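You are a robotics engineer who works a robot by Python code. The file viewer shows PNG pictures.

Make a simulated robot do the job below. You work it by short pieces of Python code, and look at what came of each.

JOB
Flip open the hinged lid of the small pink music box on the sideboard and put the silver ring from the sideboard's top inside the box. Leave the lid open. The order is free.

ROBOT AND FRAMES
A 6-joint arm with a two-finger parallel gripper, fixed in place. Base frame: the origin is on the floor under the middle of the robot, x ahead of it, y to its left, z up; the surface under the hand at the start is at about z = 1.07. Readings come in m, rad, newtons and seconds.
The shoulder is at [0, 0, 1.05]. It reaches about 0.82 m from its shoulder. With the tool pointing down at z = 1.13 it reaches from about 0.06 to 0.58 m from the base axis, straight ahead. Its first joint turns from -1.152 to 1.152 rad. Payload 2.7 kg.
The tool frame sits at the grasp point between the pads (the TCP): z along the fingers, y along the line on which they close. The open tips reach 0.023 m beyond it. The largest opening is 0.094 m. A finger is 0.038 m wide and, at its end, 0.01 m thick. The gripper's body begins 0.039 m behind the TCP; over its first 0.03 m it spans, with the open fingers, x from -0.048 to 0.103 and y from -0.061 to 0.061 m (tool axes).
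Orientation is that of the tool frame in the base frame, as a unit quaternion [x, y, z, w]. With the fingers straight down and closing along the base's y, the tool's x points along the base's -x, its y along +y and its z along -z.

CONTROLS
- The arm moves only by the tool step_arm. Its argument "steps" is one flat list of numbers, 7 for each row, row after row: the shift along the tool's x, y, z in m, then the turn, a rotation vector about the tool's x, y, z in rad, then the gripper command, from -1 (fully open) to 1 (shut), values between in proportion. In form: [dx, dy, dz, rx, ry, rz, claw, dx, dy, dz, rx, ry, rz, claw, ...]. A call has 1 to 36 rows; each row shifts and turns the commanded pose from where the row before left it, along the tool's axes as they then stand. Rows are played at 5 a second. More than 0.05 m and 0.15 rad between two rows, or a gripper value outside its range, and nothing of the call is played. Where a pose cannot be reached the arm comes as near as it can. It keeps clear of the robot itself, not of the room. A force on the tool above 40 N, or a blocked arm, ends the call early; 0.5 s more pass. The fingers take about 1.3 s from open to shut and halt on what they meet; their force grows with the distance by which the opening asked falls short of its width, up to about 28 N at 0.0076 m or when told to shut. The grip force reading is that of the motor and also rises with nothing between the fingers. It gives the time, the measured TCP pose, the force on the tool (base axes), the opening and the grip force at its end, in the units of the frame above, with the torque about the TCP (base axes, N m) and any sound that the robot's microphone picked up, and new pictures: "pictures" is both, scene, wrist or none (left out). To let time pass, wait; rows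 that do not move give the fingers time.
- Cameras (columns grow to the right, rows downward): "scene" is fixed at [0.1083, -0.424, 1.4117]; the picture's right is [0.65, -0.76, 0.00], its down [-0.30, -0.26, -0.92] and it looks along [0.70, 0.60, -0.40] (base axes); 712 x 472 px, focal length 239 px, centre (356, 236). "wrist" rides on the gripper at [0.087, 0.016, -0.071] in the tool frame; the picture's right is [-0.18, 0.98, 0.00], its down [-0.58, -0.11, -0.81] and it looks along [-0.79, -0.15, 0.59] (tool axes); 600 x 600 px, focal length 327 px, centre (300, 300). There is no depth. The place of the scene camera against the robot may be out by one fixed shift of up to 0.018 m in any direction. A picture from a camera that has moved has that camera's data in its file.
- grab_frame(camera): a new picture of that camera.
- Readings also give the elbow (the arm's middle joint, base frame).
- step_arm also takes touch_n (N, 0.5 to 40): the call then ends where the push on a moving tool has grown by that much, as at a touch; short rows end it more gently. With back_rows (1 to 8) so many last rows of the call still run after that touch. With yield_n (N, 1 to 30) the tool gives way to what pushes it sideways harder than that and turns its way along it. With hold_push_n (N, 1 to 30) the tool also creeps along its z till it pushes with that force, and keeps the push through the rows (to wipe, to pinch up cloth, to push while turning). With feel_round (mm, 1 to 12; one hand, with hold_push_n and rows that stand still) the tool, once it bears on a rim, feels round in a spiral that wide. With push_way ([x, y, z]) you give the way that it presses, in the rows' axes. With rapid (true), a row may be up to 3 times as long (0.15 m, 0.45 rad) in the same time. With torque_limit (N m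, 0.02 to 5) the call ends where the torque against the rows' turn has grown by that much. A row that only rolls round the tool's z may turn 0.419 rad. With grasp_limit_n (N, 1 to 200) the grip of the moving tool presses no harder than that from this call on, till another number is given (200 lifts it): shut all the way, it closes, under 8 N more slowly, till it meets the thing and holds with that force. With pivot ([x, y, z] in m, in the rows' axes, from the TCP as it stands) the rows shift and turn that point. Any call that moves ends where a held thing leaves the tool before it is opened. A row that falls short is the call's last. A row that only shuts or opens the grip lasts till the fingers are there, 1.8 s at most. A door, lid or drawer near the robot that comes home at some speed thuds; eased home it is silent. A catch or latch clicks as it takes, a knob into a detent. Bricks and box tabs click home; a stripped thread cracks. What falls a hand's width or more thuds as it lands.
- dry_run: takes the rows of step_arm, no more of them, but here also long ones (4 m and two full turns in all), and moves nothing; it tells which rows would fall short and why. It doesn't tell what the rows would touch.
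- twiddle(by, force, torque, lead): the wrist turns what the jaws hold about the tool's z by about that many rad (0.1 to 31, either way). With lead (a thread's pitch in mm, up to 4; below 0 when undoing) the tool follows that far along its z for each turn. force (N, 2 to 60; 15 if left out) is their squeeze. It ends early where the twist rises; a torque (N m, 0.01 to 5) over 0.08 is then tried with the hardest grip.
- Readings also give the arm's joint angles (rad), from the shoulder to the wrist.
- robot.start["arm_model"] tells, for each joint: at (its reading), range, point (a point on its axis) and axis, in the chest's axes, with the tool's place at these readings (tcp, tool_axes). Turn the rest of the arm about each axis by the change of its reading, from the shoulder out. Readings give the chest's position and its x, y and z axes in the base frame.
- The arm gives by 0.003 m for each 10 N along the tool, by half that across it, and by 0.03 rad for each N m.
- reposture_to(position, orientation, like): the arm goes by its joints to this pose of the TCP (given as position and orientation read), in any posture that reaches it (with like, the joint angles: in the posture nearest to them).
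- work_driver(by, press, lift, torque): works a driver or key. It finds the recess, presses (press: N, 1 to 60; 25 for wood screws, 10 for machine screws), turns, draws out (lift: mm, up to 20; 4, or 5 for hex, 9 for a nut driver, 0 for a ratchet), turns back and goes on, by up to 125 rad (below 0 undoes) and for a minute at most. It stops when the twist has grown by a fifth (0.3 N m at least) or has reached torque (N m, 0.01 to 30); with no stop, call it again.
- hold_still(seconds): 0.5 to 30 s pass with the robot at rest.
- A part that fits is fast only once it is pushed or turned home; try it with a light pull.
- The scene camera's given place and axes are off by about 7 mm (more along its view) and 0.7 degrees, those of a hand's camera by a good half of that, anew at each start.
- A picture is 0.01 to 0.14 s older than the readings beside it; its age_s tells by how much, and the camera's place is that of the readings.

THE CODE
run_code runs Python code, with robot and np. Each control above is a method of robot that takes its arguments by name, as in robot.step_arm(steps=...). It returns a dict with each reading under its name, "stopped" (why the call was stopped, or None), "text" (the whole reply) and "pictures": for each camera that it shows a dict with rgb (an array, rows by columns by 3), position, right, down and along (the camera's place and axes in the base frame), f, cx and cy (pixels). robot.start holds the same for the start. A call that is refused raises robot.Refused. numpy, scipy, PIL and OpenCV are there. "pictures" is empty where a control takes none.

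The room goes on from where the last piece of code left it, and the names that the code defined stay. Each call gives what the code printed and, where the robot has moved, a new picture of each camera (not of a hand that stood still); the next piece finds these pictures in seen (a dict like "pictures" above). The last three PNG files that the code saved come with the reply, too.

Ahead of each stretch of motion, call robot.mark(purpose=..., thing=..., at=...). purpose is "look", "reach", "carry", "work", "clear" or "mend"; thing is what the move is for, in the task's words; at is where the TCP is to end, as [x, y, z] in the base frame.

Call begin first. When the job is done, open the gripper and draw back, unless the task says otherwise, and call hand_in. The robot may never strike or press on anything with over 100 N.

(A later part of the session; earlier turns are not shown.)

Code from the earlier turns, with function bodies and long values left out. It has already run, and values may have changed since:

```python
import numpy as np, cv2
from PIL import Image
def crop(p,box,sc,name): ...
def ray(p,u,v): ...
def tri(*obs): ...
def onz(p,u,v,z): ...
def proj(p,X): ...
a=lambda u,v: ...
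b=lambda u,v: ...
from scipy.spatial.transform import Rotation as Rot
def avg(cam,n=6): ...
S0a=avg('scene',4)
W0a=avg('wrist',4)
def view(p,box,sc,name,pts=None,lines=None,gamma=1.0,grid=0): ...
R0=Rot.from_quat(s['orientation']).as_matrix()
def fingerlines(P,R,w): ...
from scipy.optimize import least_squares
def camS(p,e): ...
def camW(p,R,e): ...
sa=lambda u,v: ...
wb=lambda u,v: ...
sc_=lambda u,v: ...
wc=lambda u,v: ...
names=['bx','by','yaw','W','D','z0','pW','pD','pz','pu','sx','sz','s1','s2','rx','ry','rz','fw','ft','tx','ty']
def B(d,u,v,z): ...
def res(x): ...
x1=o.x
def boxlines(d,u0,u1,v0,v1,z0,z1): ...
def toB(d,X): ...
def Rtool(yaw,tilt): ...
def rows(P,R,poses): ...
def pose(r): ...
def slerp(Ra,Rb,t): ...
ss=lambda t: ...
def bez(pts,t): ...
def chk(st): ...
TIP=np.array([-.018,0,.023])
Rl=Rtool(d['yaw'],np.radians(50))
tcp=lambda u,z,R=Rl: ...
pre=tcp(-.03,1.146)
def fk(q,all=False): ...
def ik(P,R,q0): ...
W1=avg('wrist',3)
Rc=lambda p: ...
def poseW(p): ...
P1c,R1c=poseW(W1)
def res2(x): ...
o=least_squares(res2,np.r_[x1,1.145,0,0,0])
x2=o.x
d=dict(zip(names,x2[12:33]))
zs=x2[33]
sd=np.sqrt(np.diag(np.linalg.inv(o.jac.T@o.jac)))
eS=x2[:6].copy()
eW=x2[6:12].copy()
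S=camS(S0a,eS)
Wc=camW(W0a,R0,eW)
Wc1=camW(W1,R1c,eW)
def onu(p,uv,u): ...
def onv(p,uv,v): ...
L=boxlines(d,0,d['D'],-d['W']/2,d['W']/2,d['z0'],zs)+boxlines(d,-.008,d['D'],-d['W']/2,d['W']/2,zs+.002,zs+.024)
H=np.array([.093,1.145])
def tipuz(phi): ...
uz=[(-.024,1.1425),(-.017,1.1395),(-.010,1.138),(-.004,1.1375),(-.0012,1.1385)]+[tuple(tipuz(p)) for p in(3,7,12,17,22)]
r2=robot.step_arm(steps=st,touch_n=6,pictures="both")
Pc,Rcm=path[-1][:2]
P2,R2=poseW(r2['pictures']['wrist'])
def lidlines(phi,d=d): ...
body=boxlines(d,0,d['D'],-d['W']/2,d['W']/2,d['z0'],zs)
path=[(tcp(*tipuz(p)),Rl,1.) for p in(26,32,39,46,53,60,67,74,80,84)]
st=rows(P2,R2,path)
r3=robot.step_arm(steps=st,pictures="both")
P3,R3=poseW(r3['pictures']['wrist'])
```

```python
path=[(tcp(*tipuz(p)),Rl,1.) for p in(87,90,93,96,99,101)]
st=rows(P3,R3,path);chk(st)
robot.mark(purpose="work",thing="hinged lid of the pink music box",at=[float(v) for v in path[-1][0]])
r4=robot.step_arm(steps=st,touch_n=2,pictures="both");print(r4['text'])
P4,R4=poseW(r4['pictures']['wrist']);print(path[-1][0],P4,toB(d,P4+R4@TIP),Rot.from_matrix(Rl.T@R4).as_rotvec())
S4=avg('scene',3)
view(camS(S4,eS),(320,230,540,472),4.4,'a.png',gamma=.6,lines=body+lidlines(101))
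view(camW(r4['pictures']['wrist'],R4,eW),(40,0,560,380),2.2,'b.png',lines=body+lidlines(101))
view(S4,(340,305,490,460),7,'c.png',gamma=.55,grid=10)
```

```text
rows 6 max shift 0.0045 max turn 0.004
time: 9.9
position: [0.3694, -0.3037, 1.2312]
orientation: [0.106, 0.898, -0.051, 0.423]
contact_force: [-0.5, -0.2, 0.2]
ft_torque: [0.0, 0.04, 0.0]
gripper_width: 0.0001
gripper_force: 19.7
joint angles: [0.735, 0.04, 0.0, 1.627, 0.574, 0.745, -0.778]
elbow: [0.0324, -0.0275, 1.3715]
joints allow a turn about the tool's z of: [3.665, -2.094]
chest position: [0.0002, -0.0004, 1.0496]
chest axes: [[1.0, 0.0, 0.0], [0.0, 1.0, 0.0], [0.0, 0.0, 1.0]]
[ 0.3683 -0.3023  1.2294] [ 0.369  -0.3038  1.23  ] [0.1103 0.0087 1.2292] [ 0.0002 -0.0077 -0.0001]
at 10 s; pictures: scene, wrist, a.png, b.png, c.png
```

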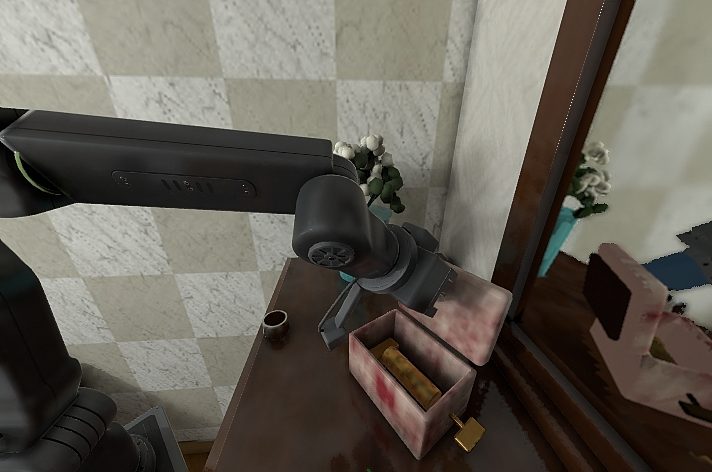

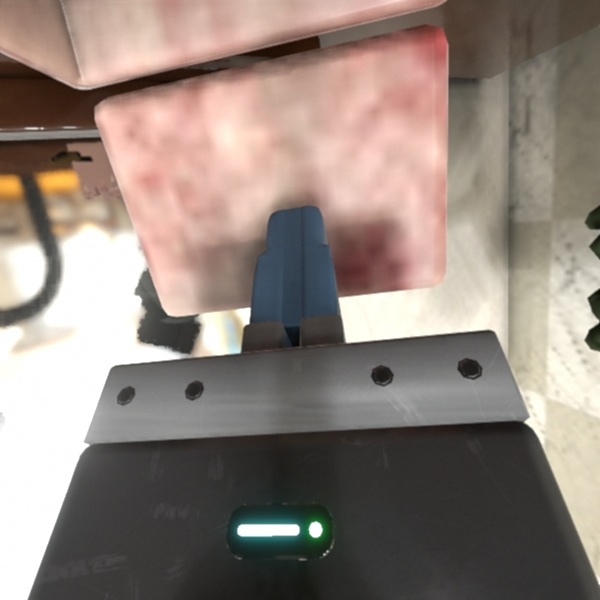

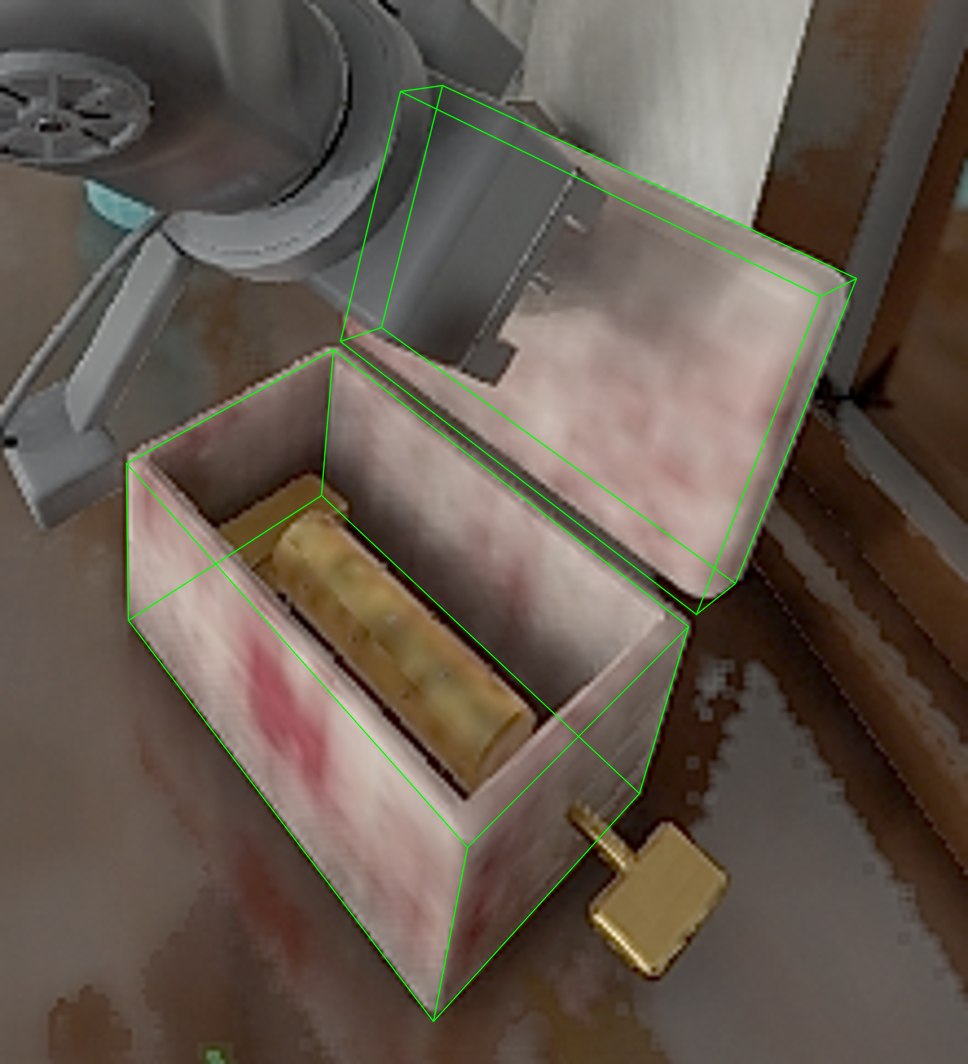

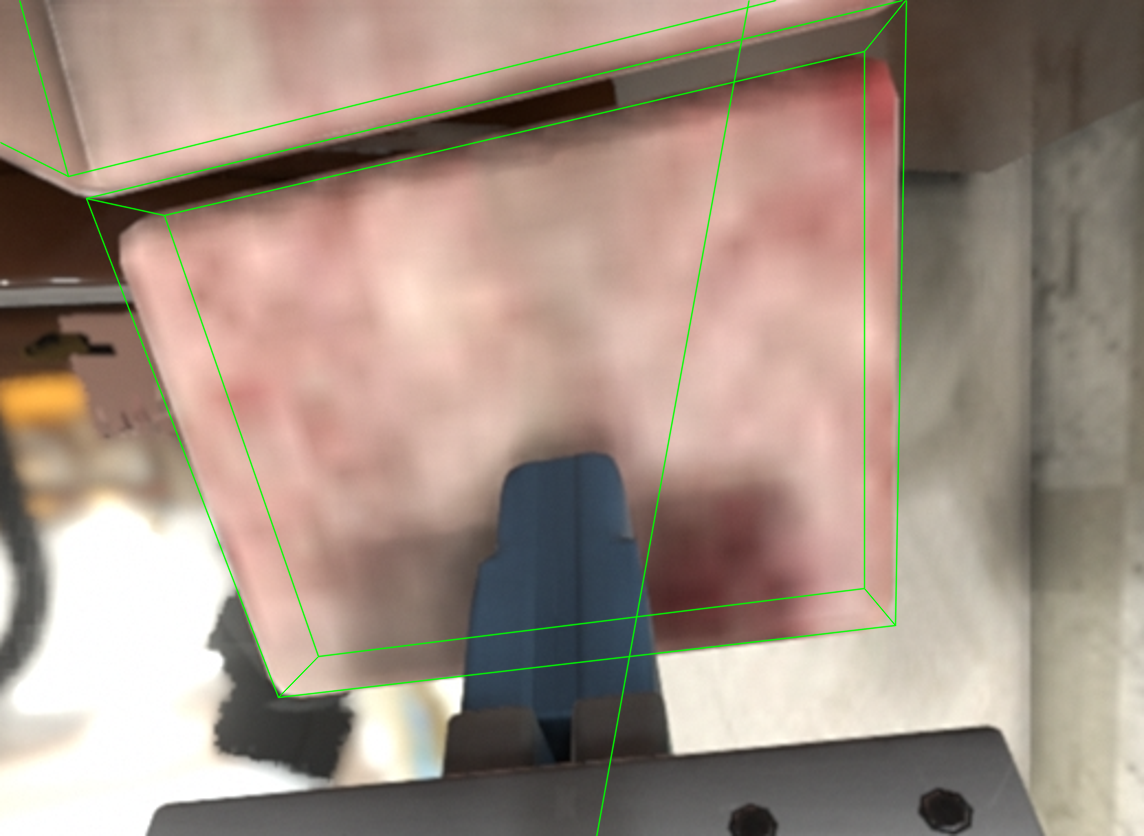

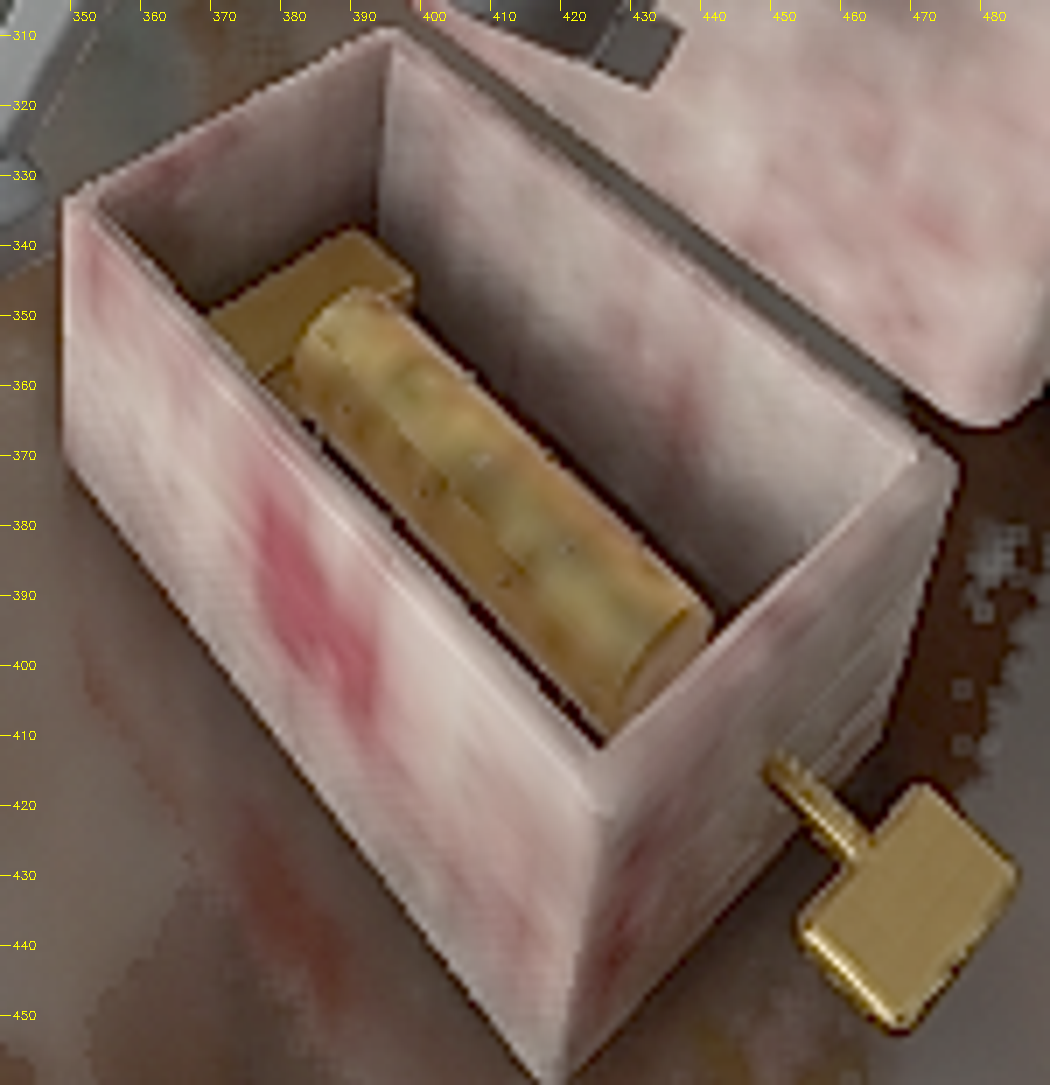

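```python
S=camS(S4,eS)
print('key',onv(S,(450.5,414.5),-d['W']/2))
for z in(1.085,1.095,1.105,1.115,1.125):
    print(z,'drum R top',toB(d,onz(S,433,395,z))[:2],'L top',toB(d,onz(S,387,348.5,z))[:2],'R ctr',toB(d,onz(S,434,404,z))[:2],'block',toB(d,onz(S,391,337.5,z))[:2],toB(d,onz(S,399.5,345,z))[:2])
print('inner',[toB(d,onz(S,*uv,1.1445)) for uv in[(354,334),(395,311),(471,370.5),(426,412)]])
def circ(c,r,z):return [np.array([c[0]+r*np.cos(t),c[1]+r*np.sin(t),z]) for t in np.linspace(0,2*np.pi,33)]
RL=[circ((d['rx'],d['ry']),.0222,z) for z in(d['rz'],d['z0'])]
view(S,(250,298,305,350),16,'a.png',gamma=.55,lines=RL)
view(Wc,(425,65,515,155),10,'b.png',gamma=.7,lines=RL)
for uv in[(340,277),(378,278),(359,284)]:print('vase',onz(S,*uv,1.071))
print(tri((S,317,180),(camW(r3['pictures']['wrist'],R3,eW),570,290)))
```

```text
key [ 0.0503 -0.0677  1.1046]
1.085 drum R top [ 0.0649 -0.0349] L top [0.066  0.0559] R ctr [ 0.0565 -0.043 ] block [0.0869 0.0686] [0.0874 0.0491]
1.095 drum R top [ 0.0585 -0.0383] L top [0.0596 0.0497] R ctr [ 0.0503 -0.0461] block [0.0798 0.062 ] [0.0803 0.0431]
1.105 drum R top [ 0.0521 -0.0416] L top [0.0531 0.0435] R ctr [ 0.0442 -0.0492] block [0.0727 0.0554] [0.0732 0.0371]
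1.115 drum R top [ 0.0457 -0.045 ] L top [0.0467 0.0373] R ctr [ 0.0381 -0.0523] block [0.0656 0.0488] [0.0661 0.0311]
1.125 drum R top [ 0.0393 -0.0484] L top [0.0402 0.0311] R ctr [ 0.0319 -0.0554] block [0.0585 0.0422] [0.0589 0.0251]
inner [array([0.0067, 0.0643, 1.1445]), array([0.087 , 0.0648, 1.1445]), array([ 0.0876, -0.0629,  1.1445]), array([ 0.0069, -0.0617,  1.1445])]
vase [ 0.4802 -0.0368  1.071 ]
vase [ 0.5392 -0.1118  1.071 ]
vase [ 0.4883 -0.0924  1.071 ]
(array([ 0.3588, -0.1732,  1.2961]), [0.0619, 0.0619])
at 10 s; pictures: a.png, b.png
```

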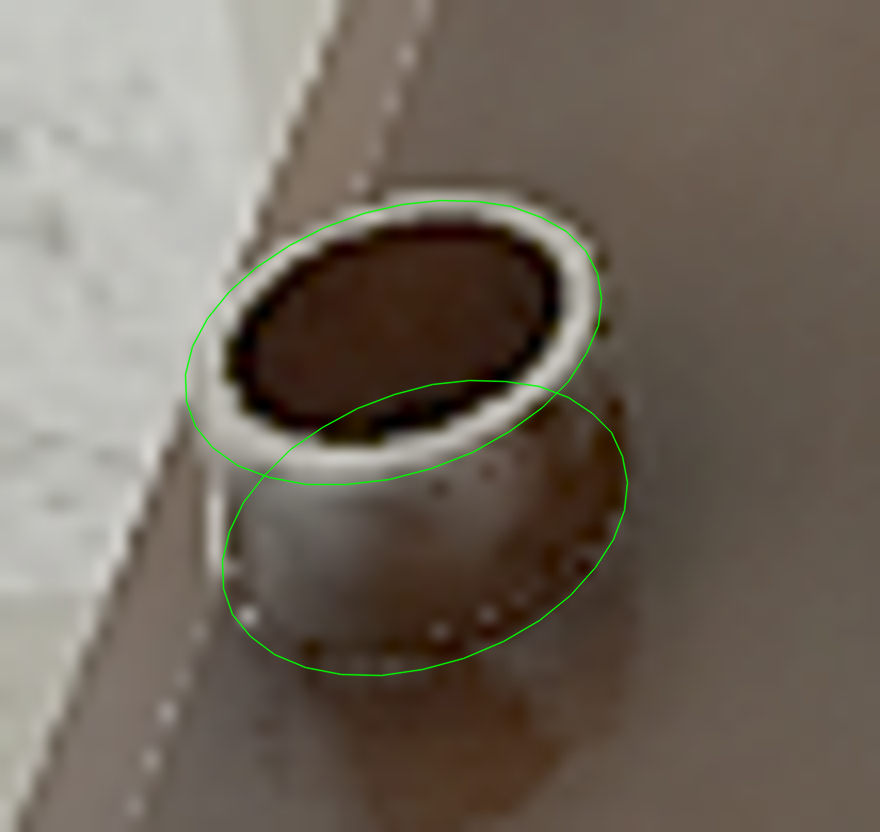

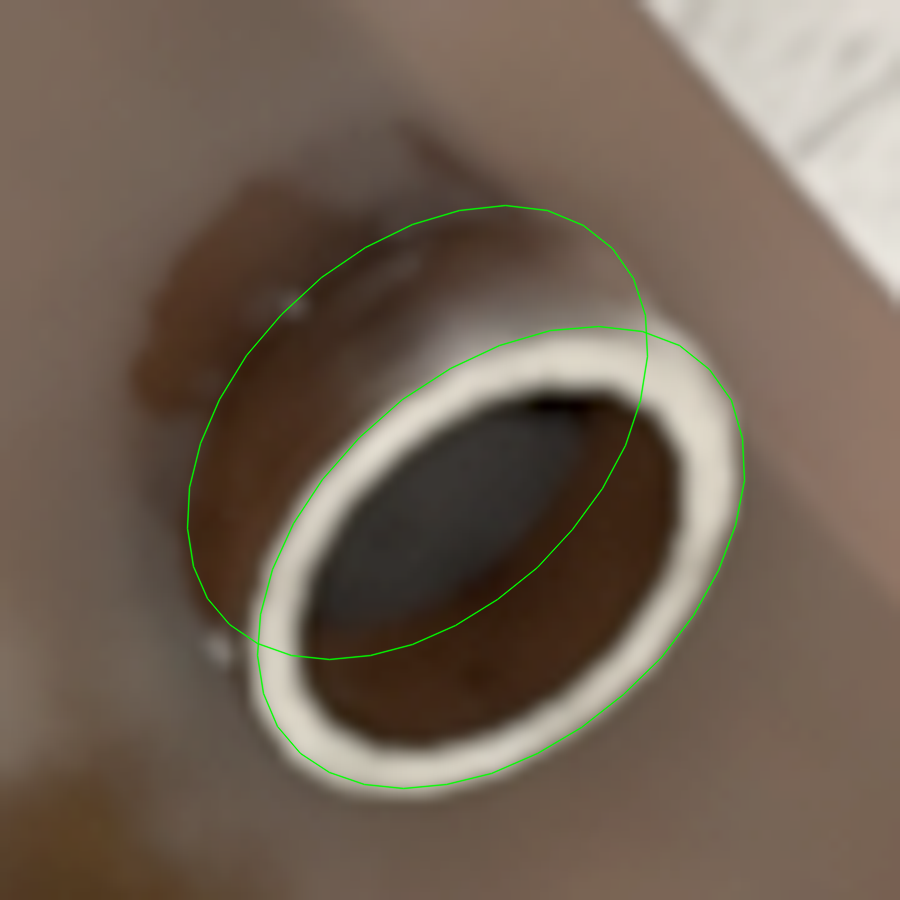

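```python
F=np.array([np.cos(d['yaw']),np.sin(d['yaw']),0]);Zv=np.array([0,0,1.])
Rg=Rtool(d['yaw'],0)
above=np.array([d['rx'],d['ry'],1.145])
ctrl=[P4,P4-.08*F+.012*Zv,above+[0,-.02,.10],above]
ts=np.linspace(0,1,15)[1:]
path=[(bez(ctrl,ss(t)),slerp(R4,Rg,ss((t-.07)/.88)),float(1-1.5*ss((t-.2)/.5))) for t in ts]
st=rows(P4,R4,path);chk(st)
dr=robot.dry_run(steps=st)['text'];print(dr)
if 'every row' in dr:
    robot.mark(purpose="reach",thing="silver ring",at=[float(v) for v in above])
    r5=robot.step_arm(steps=st,pictures="both");print(r5['text'])
    P5,R5=poseW(r5['pictures']['wrist']);print(P5,Rot.from_matrix(Rg.T@R5).as_rotvec())
    W5=camW(r5['pictures']['wrist'],R5,eW)
    view(W5,(130,30,480,330),3,'a.png',lines=RL,grid=20)
    view(camS(r5['pictures']['scene'],eS),(220,220,540,472),3.4,'b.png',gamma=.6,lines=body+lidlines(101)+RL)
```

```text
rows 14 max shift 0.0352 max turn 0.107
every row is in reach
time: 13.2
position: [0.2768, -0.0725, 1.145]
orientation: [0.118, 0.993, -0.001, 0.001]
contact_force: [-0.2, 0.4, 0.4]
ft_torque: [0.04, -0.02, -0.03]
gripper_width: 0.0705
gripper_force: 0.0
joint angles: [0.082, -0.197, 0.0, 2.018, -0.002, 1.321, 0.154]
elbow: [-0.0355, 0.0048, 1.3676]
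joints allow a turn about the tool's z of: [2.793, -3.142]
chest position: [0.0002, -0.0004, 1.0496]
chest axes: [[1.0, 0.0, 0.0], [0.0, 1.0, 0.0], [0.0, 0.0, 1.0]]
[ 0.2757 -0.0717  1.1455] [0.002  0.001  0.0007]
at 13 s; pictures: scene, wrist, a.png, b.png
```

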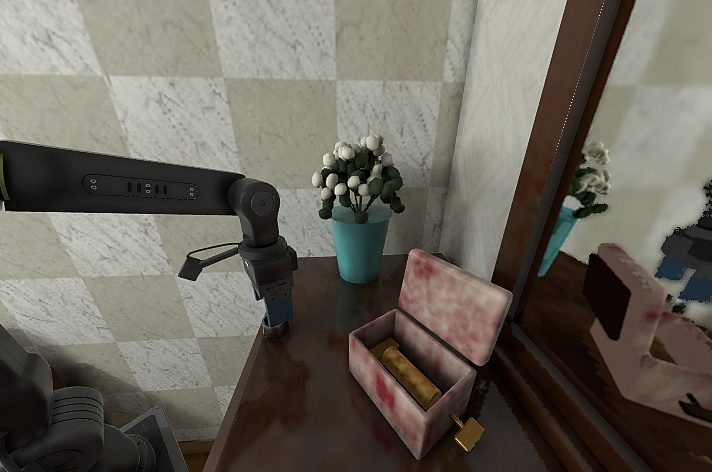

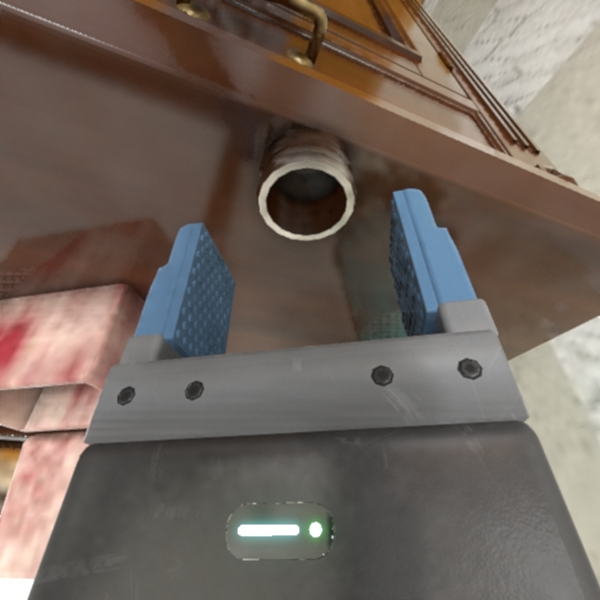

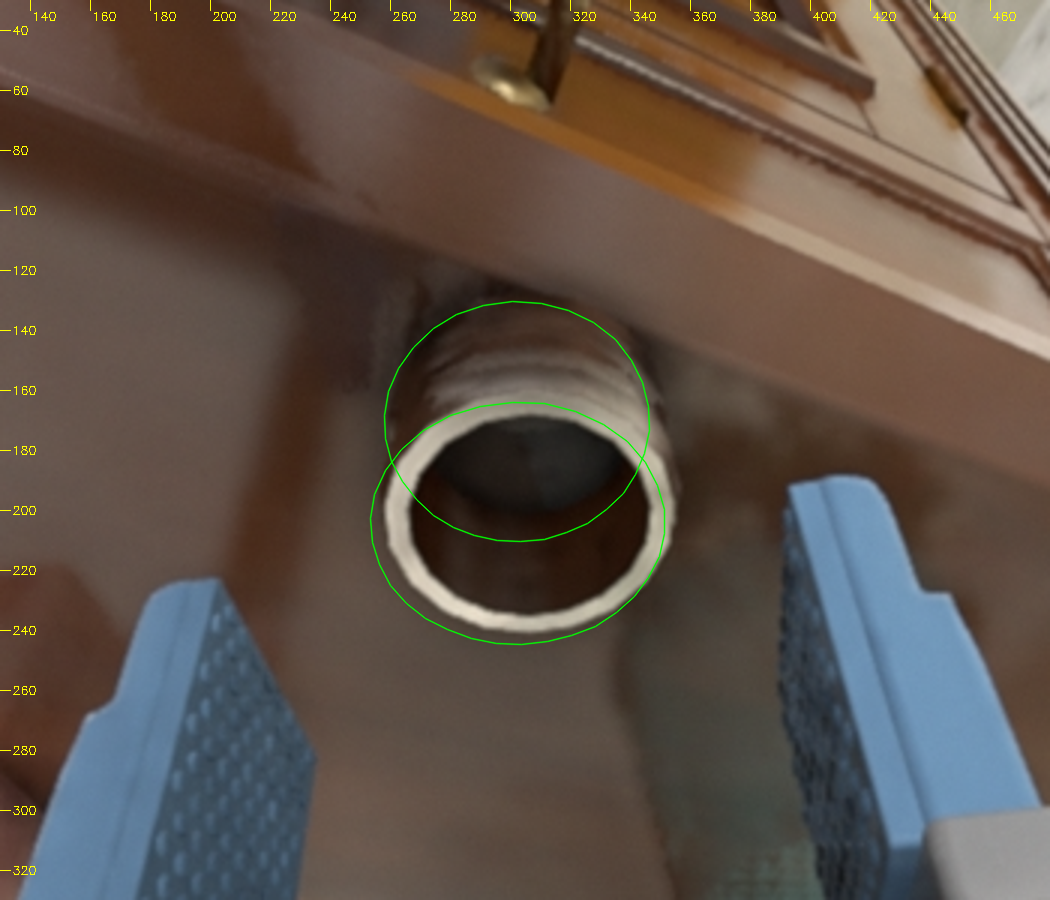

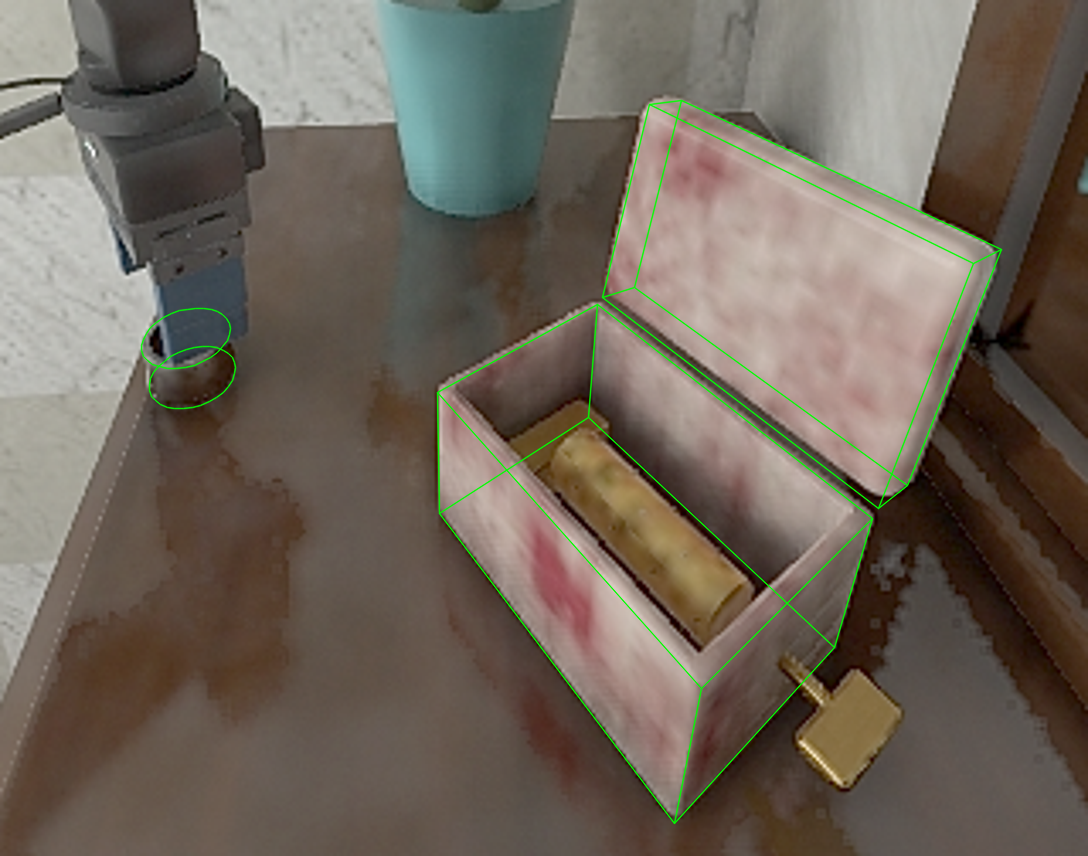

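```python
rim=[(130+u/3,30+v/3) for u,v in[(385,512),(675,512),(528,632),(530,400),(425,597),(635,595)]]
def rr_(x):
    return [np.linalg.norm(onz(W5,*uv,1.0975)[:2]-x[:2])-x[2] for uv in rim]
xr=least_squares(rr_,[.277,-.072,.022]).x;print(xr)
G=np.array([xr[0],xr[1],1.102])
path=[(P5+(G-P5)*ss(t),slerp(R5,Rg,ss(t)),-.5) for t in np.linspace(0,1,6)[1:]]+[(G,Rg,1.)]
st=rows(P5,R5,path);chk(st)
assert np.linalg.norm(G[:2]-P5[:2])<.006
robot.mark(purpose="reach",thing="silver ring",at=[float(v) for v in G])
r6=robot.step_arm(steps=st,grasp_limit_n=14,pictures="both");print(r6['text'])
P6,R6=poseW(r6['pictures']['wrist']);print(P6,Rot.from_matrix(Rg.T@R6).as_rotvec())
ims=[np.array(Image.fromarray((255*(p['rgb']/255.)**.6).astype(np.uint8)).crop((360,330,490,460)).resize((520,520),Image.BICUBIC)) for p in(r3['pictures']['scene'],S4,r5['pictures']['scene'],r6['pictures']['scene'])]
Image.fromarray(np.vstack([np.hstack(ims[:2]),np.hstack(ims[2:])])).save('a.png')
```

```text
[ 0.2771 -0.0706  0.0215]
rows 6 max shift 0.0129 max turn 0.001
time: 16.1
position: [0.2791, -0.0701, 1.102]
orientation: [0.119, 0.993, -0.001, 0.0]
contact_force: [0.3, -0.2, 0.6]
ft_torque: [-0.01, -0.01, -0.02]
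gripper_width: 0.0426
gripper_force: 13.0
joint angles: [0.077, -0.161, 0.0, 2.122, -0.002, 1.18, 0.161]
elbow: [-0.0221, 0.0045, 1.3712]
joints allow a turn about the tool's z of: [2.793, -3.142]
chest position: [0.0002, -0.0004, 1.0496]
chest axes: [[1.0, 0.0, 0.0], [0.0, 1.0, 0.0], [0.0, 0.0, 1.0]]
[ 0.2777 -0.0706  1.1012] [ 0.0014  0.0019 -0.0001]
at 16 s; pictures: scene, wrist, a.png
```

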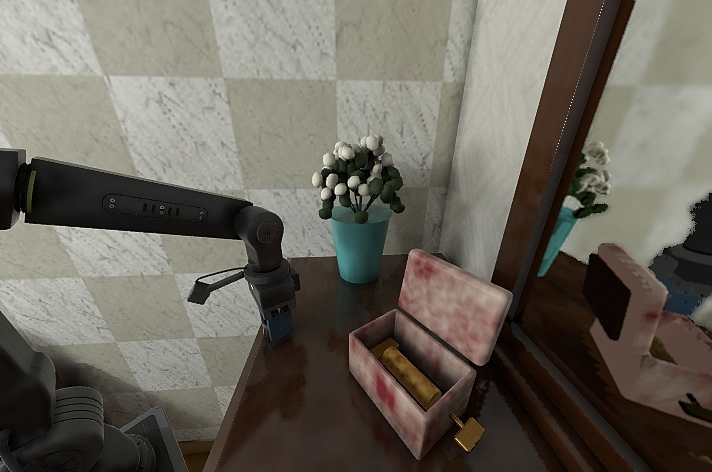

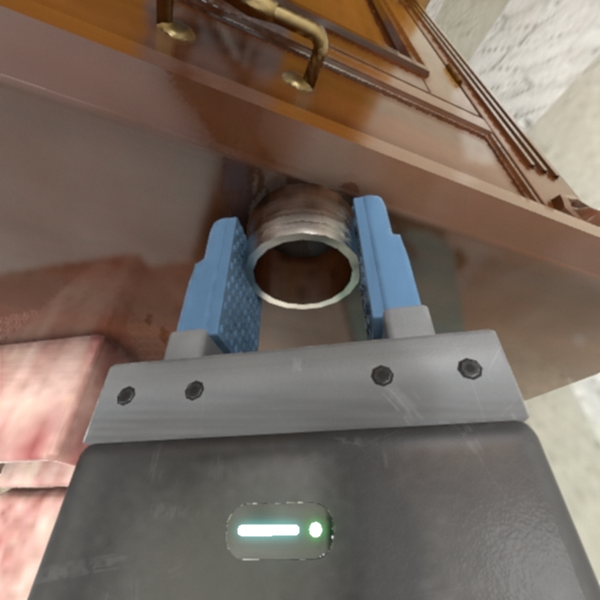

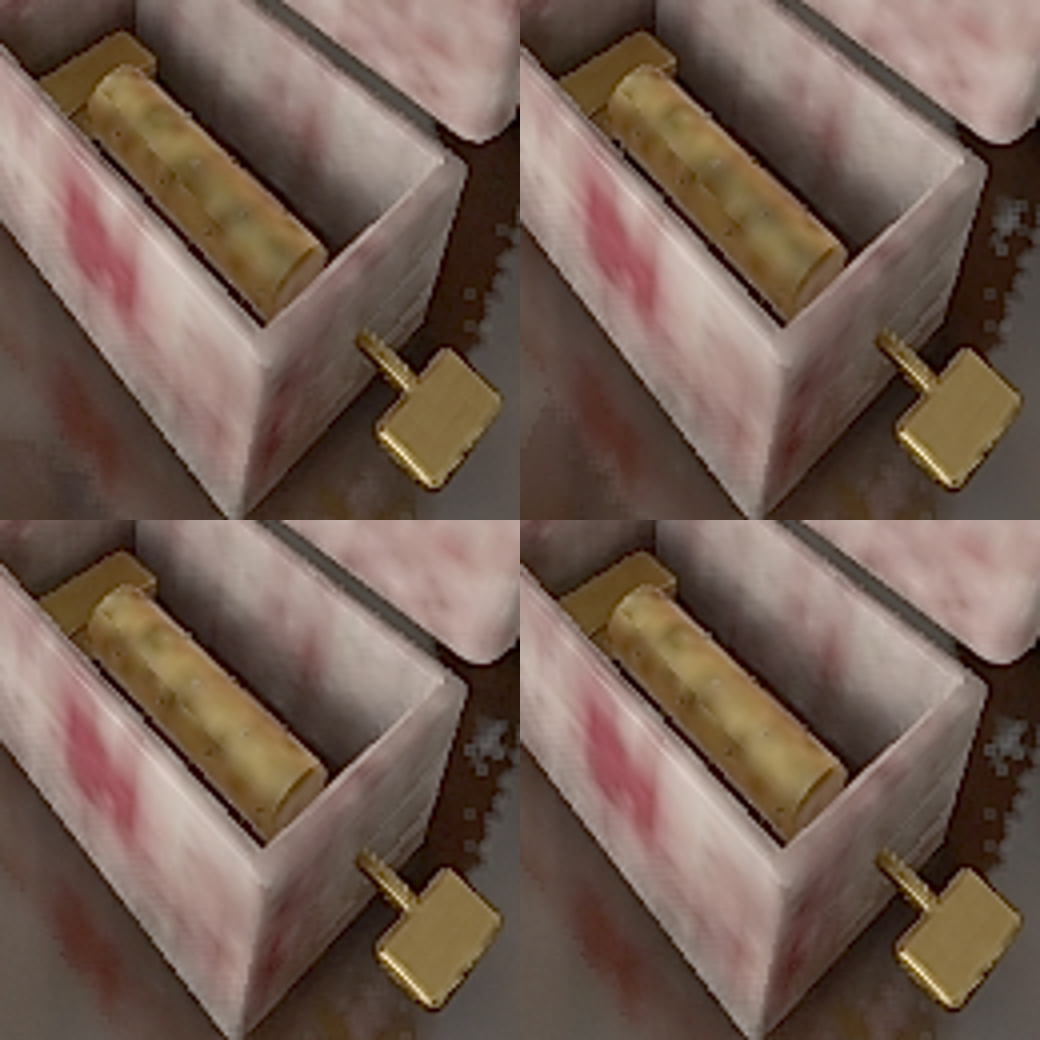

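```python
over=B(d,.036,-.003,1.195)
ctrl=[P6,P6+[0,0,.14],over+[-.01,.03,.05],over]
path=[(bez(ctrl,ss(t)),Rg,1.) for t in np.linspace(0,1,15)[1:]]
st=rows(P6,R6,path);chk(st)
print(np.array([toB(d,p[0]) for p in path]))
dr=robot.dry_run(steps=st)['text'];print(dr)
assert all(p[0][2]>1.19 for p in path if toB(d,p[0])[1]<.14)
if 'every row' in dr:
    robot.mark(purpose="carry",thing="silver ring",at=[float(v) for v in over])
    r7=robot.step_arm(steps=st,pictures="both");print(r7['text'])
    P7,R7=poseW(r7['pictures']['wrist']);print(toB(d,P7),Rot.from_matrix(Rg.T@R7).as_rotvec())
    W7=camW(avg('wrist',3),R7,eW)
    view(W7,(110,30,490,350),3,'a.png',gamma=.7,lines=body,grid=20)
```

```text
rows 14 max shift 0.0363 max turn 0.002
[[-0.0621  0.214   1.1072]
 [-0.0615  0.2124  1.1232]
 [-0.059   0.2067  1.1452]
 [-0.0537  0.1944  1.169 ]
 [-0.045   0.1743  1.1909]
 [-0.0333  0.1472  1.2082]
 [-0.0194  0.1156  1.2193]
 [-0.0049  0.0831  1.224 ]
 [ 0.0085  0.0534  1.223 ]
 [ 0.0196  0.0295  1.2177]
 [ 0.0276  0.0128  1.2103]
 [ 0.0326  0.0029  1.2028]
 [ 0.0352 -0.0017  1.1972]
 [ 0.036  -0.003   1.195 ]]
every row is in reach
time: 19.2
position: [0.3217, -0.3044, 1.1957]
orientation: [0.117, 0.993, 0.001, -0.001]
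contact_force: [0.4, -0.6, 0.0]
ft_torque: [0.0, 0.0, 0.01]
gripper_width: 0.0427
gripper_force: 13.3
joint angles: [0.648, 0.298, 0.0, 1.297, 0.0, 1.546, -0.412]
elbow: [0.0974, -0.0702, 1.3507]
joints allow a turn about the tool's z of: [3.316, -2.443]
chest position: [0.0002, -0.0004, 1.0496]
chest axes: [[1.0, 0.0, 0.0], [0.0, 1.0, 0.0], [0.0, 0.0, 1.0]]
[ 0.0355 -0.0034  1.1939] [-0.0001  0.0019 -0.0006]
at 19 s; pictures: scene, wrist, a.png
```

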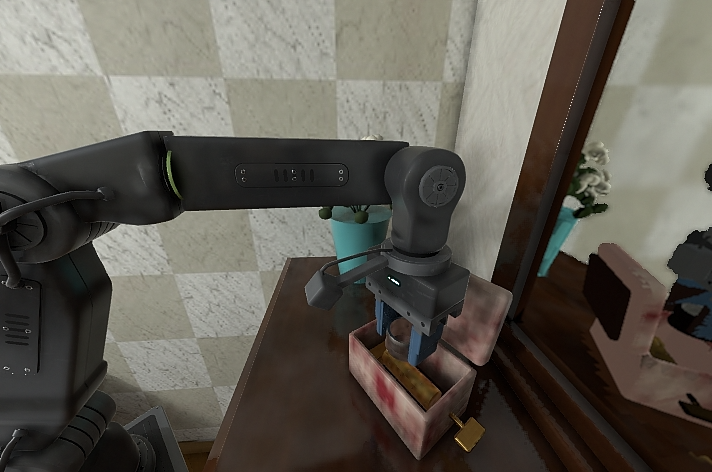

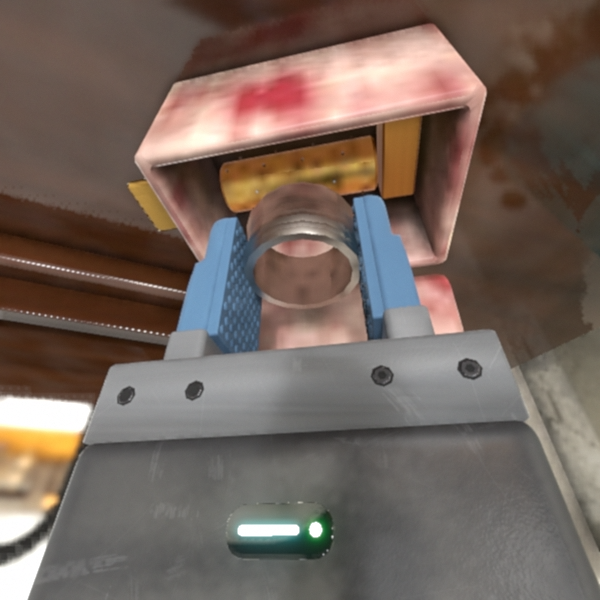

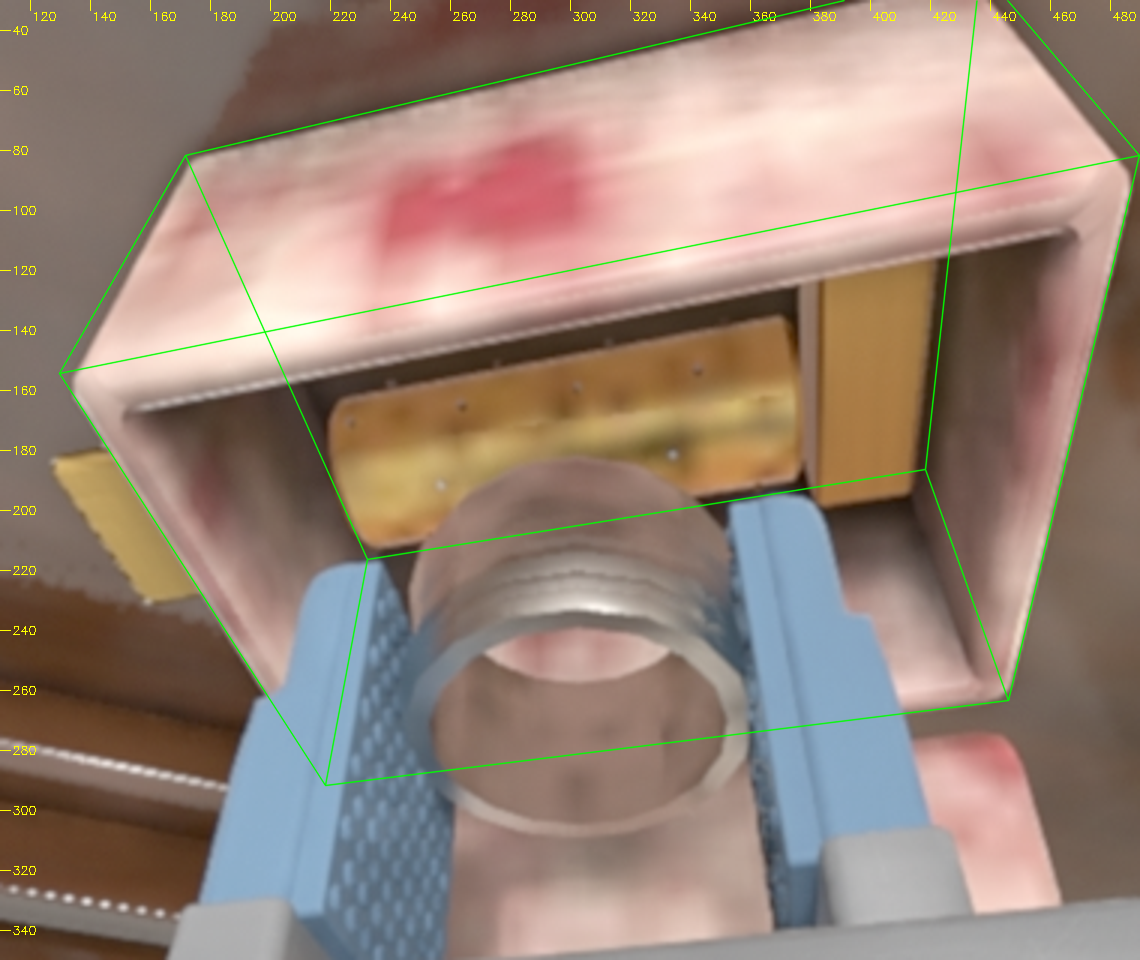

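```python
w7=lambda u,v:(110+u/3,30+v/3); s7=lambda u,v:(340+u/7,305+v/7)
def T2(a_,b_):
    X,e=tri((S,*s7(*a_)),(W7,*w7(*b_)));return toB(d,X),e
print('block back-left',T2((355,228),(912,492)),'back-right',T2((415,278),(820,508)))
print('pin1',T2((481,460),(673,455)),'pin2',T2((568,548),(441,485)))
def line2(p,uv):
    o_,dd=ray(p,*uv);a_=toB(d,o_);b_=toB(d,o_+dd);a2=a_[[0,2]];t=(b_-a_)[[0,2]];t/=np.linalg.norm(t);return a2,np.array([-t[1],t[0]])
sil=[(W7,w7(560,355),1),(W7,w7(760,318),1),(W7,w7(400,547),-1),(W7,w7(770,483),-1),(S,s7(450,352),-1),(S,s7(660,562),-1),(S,s7(400,520),1),(S,s7(560,692),1)]
def f(x):
    r=[]
    for p,uv,sg in sil:
        a2,n=line2(p,uv);r.append((x[:2]-a2)@n-sg*x[2])
    return r
o=least_squares(f,[.05,1.095,.014]);print(o.x,o.fun)
for z in(1.09,1.1,1.11):print(z,toB(d,onz(W7,*w7(330,450),z)),toB(d,onz(W7,*w7(800,400),z)))
print('inner front',toB(d,onz(W7,*w7(130,418),1.1435)),toB(d,onz(W7,*w7(1078,232),1.1435)))
print('floor edge right',onv(W7,w7(305,385),-.0625))
view(camS(r7['pictures']['scene'],eS),(290,230,530,472),4.4,'a.png',gamma=.6)
```

```text
block back-left (array([0.0738, 0.0572, 1.1022]), [0.0004, 0.0004]) back-right (array([0.075 , 0.0395, 1.1015]), [0.0006, 0.0006])
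pin1 (array([0.0697, 0.0111, 1.0798]), [0.0011, 0.0011]) pin2 (array([ 0.042 , -0.0291,  1.1203]), [0.0002, 0.0002])
[0.0535 1.0946 0.0149] [ 0.0002  0.0001 -0.0002  0.0005 -0.0009  0.0006 -0.0001 -0.0002]
1.09 [ 0.0495 -0.0576  1.09  ] [0.0568 0.037  1.09  ]
1.1 [ 0.0436 -0.0536  1.1   ] [0.0504 0.0357 1.1   ]
1.11 [ 0.0377 -0.0497  1.11  ] [0.0441 0.0343 1.11  ]
inner front [ 0.0077 -0.0618  1.1435] [0.0073 0.0626 1.1435]
floor edge right [ 0.0427 -0.0625  1.0756]
at 19 s; pictures: a.png
```

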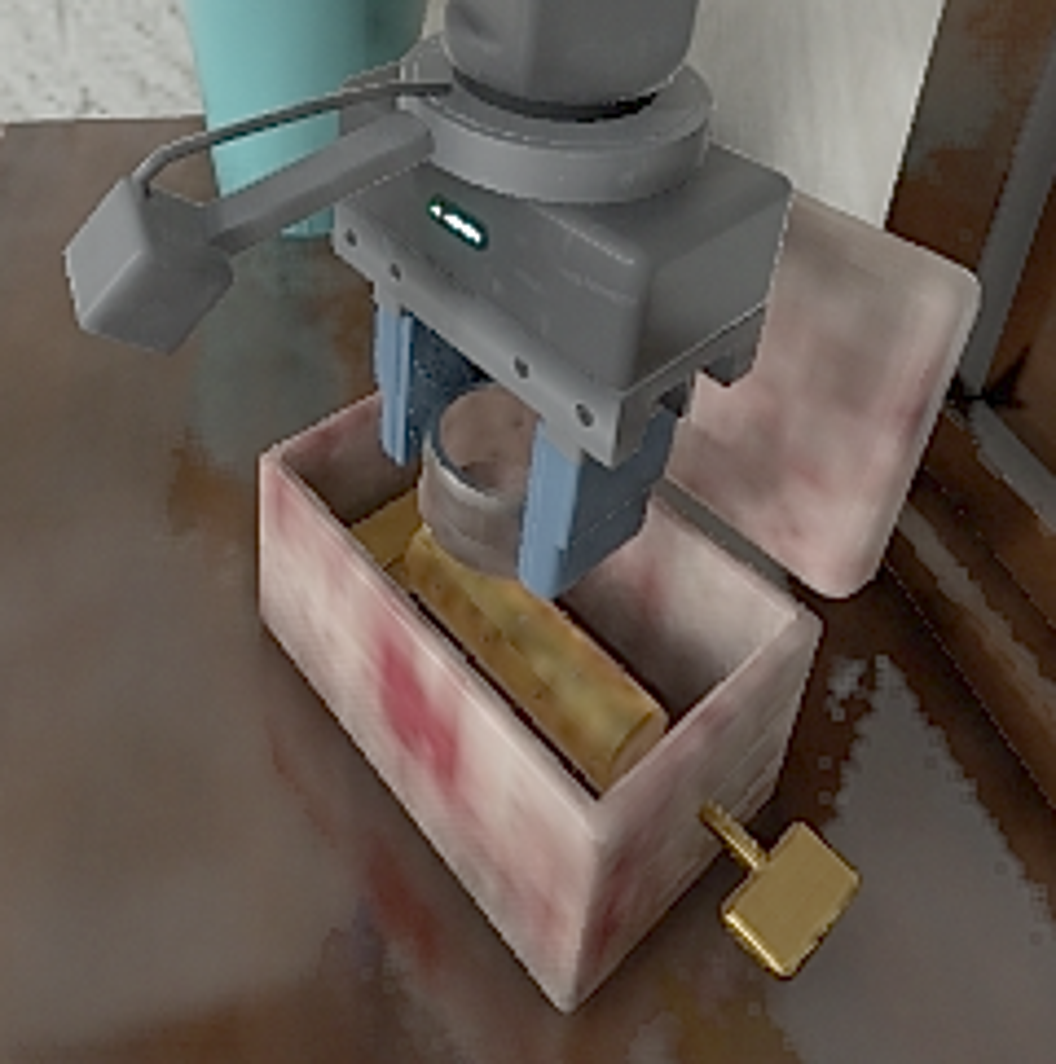

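```python
lo=B(d,.0335,-.005,1.108)
zsq=[1.188,1.180,1.170,1.160,1.151,1.146,1.142,1.139,1.136,1.133,1.129,1.125,1.121,1.117,1.113,1.110,1.108]
path=[]
for z in zsq:
    k=ss((P7[2]-z)/.025);Q=P7+(lo-P7)*k;Q[2]=z;path.append((Q,Rg,1.))
st=rows(P7,R7,path);chk(st)
robot.mark(purpose="carry",thing="silver ring",at=[float(lo[0]),float(lo[1]),1.139])
r8=robot.step_arm(steps=st,touch_n=2,pictures="both");print(r8['text'])
P8,R8=poseW(r8['pictures']['wrist']);print(toB(d,P8),Rot.from_matrix(Rg.T@R8).as_rotvec())
view(camW(r8['pictures']['wrist'],R8,eW),(60,60,560,380),2.4,'a.png',gamma=.7,lines=body,grid=20)
view(camS(r8['pictures']['scene'],eS),(290,230,530,472),4.4,'b.png',gamma=.6)
```

```text
rows 17 max shift 0.0101 max turn 0.002
time: 21.9
position: [0.3202, -0.3055, 1.1513]
orientation: [0.117, 0.993, 0.001, 0.0]
contact_force: [-0.8, -0.1, -0.4]
ft_torque: [0.0, -0.03, -0.01]
gripper_width: 0.0395
gripper_force: 12.9
joint angles: [0.653, 0.297, 0.0, 1.438, 0.002, 1.408, -0.417]
elbow: [0.0968, -0.0719, 1.3493]
joints allow a turn about the tool's z of: [3.316, -2.443]
chest position: [0.0002, -0.0004, 1.0496]
chest axes: [[1.0, 0.0, 0.0], [0.0, 1.0, 0.0], [0.0, 0.0, 1.0]]
stopped in row 7: the force on the tool changed by as much as was asked; the commanded pose now lies on the row's line, as far along as the tool got
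[ 0.0355 -0.005   1.1511] [-0.0022  0.0002  0.0014]
at 22 s; pictures: scene, wrist, a.png, b.png
```

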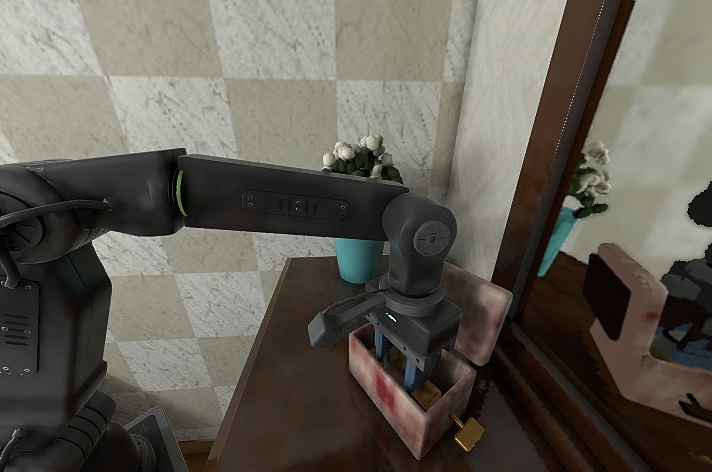

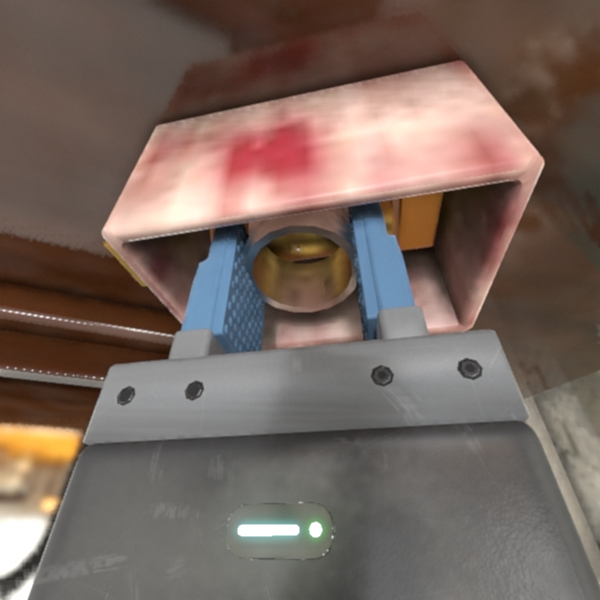

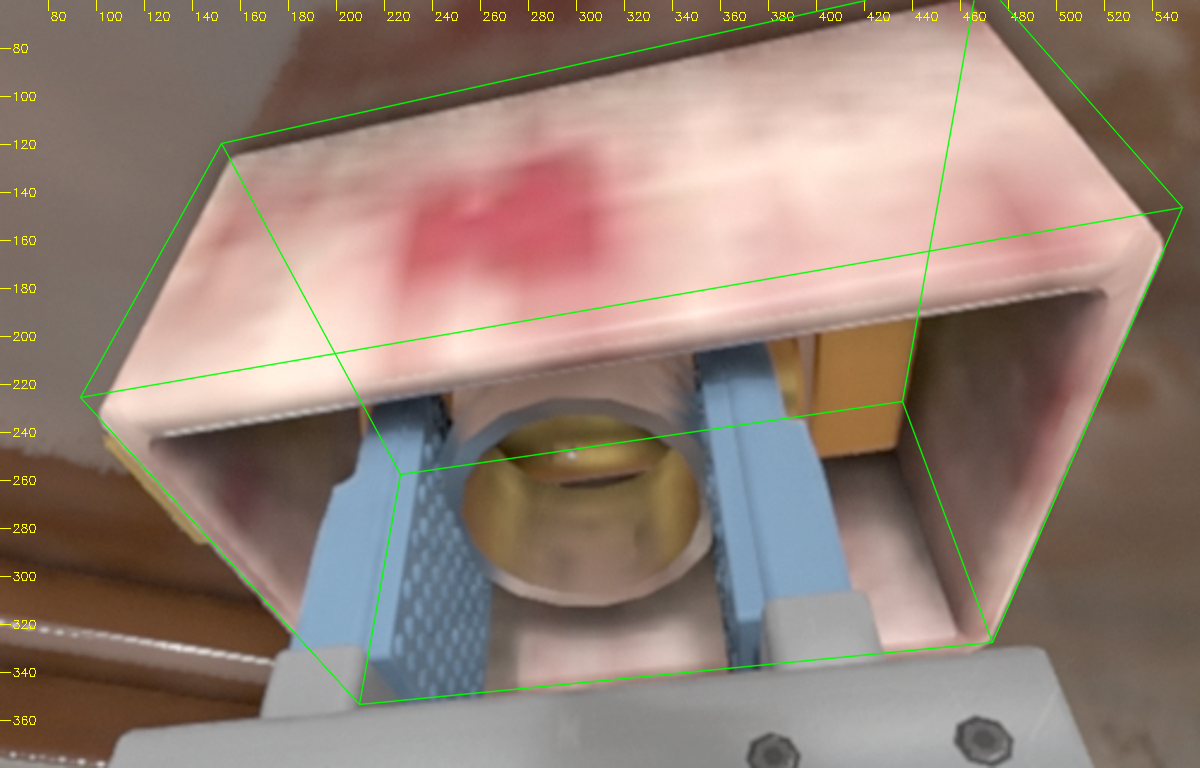

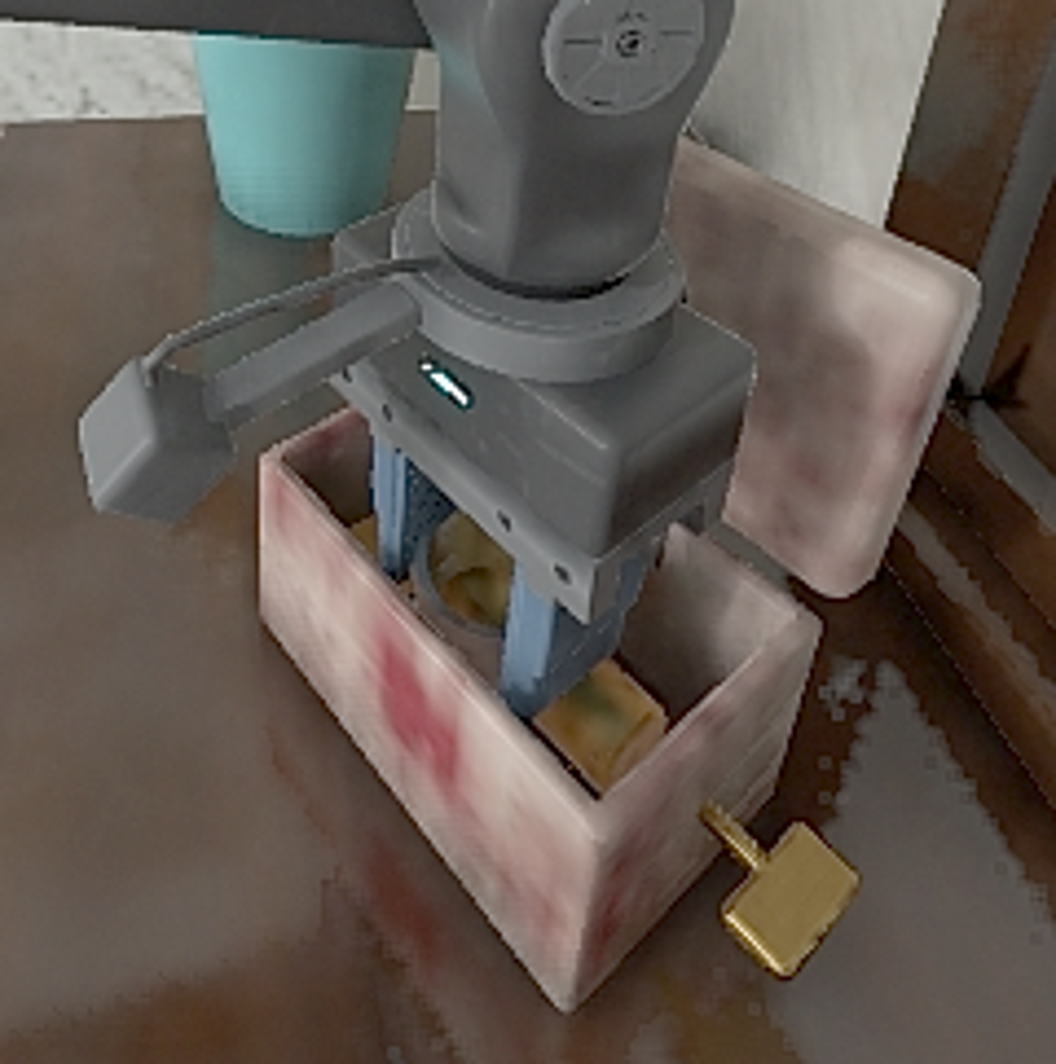

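```python
W8r=avg('wrist',3);S8=camS(avg('scene',3),eS);W8=camW(W8r,R8,eW)
view(W8,(210,185,450,345),5,'a.png',gamma=.7,grid=10)
view(S8,(365,335,455,425),11,'b.png',gamma=.5,grid=10)
view(W7,(200,110,440,320),5,'c.png',gamma=.8,grid=10)
```

```text
at 22 s; pictures: a.png, b.png, c.png
```

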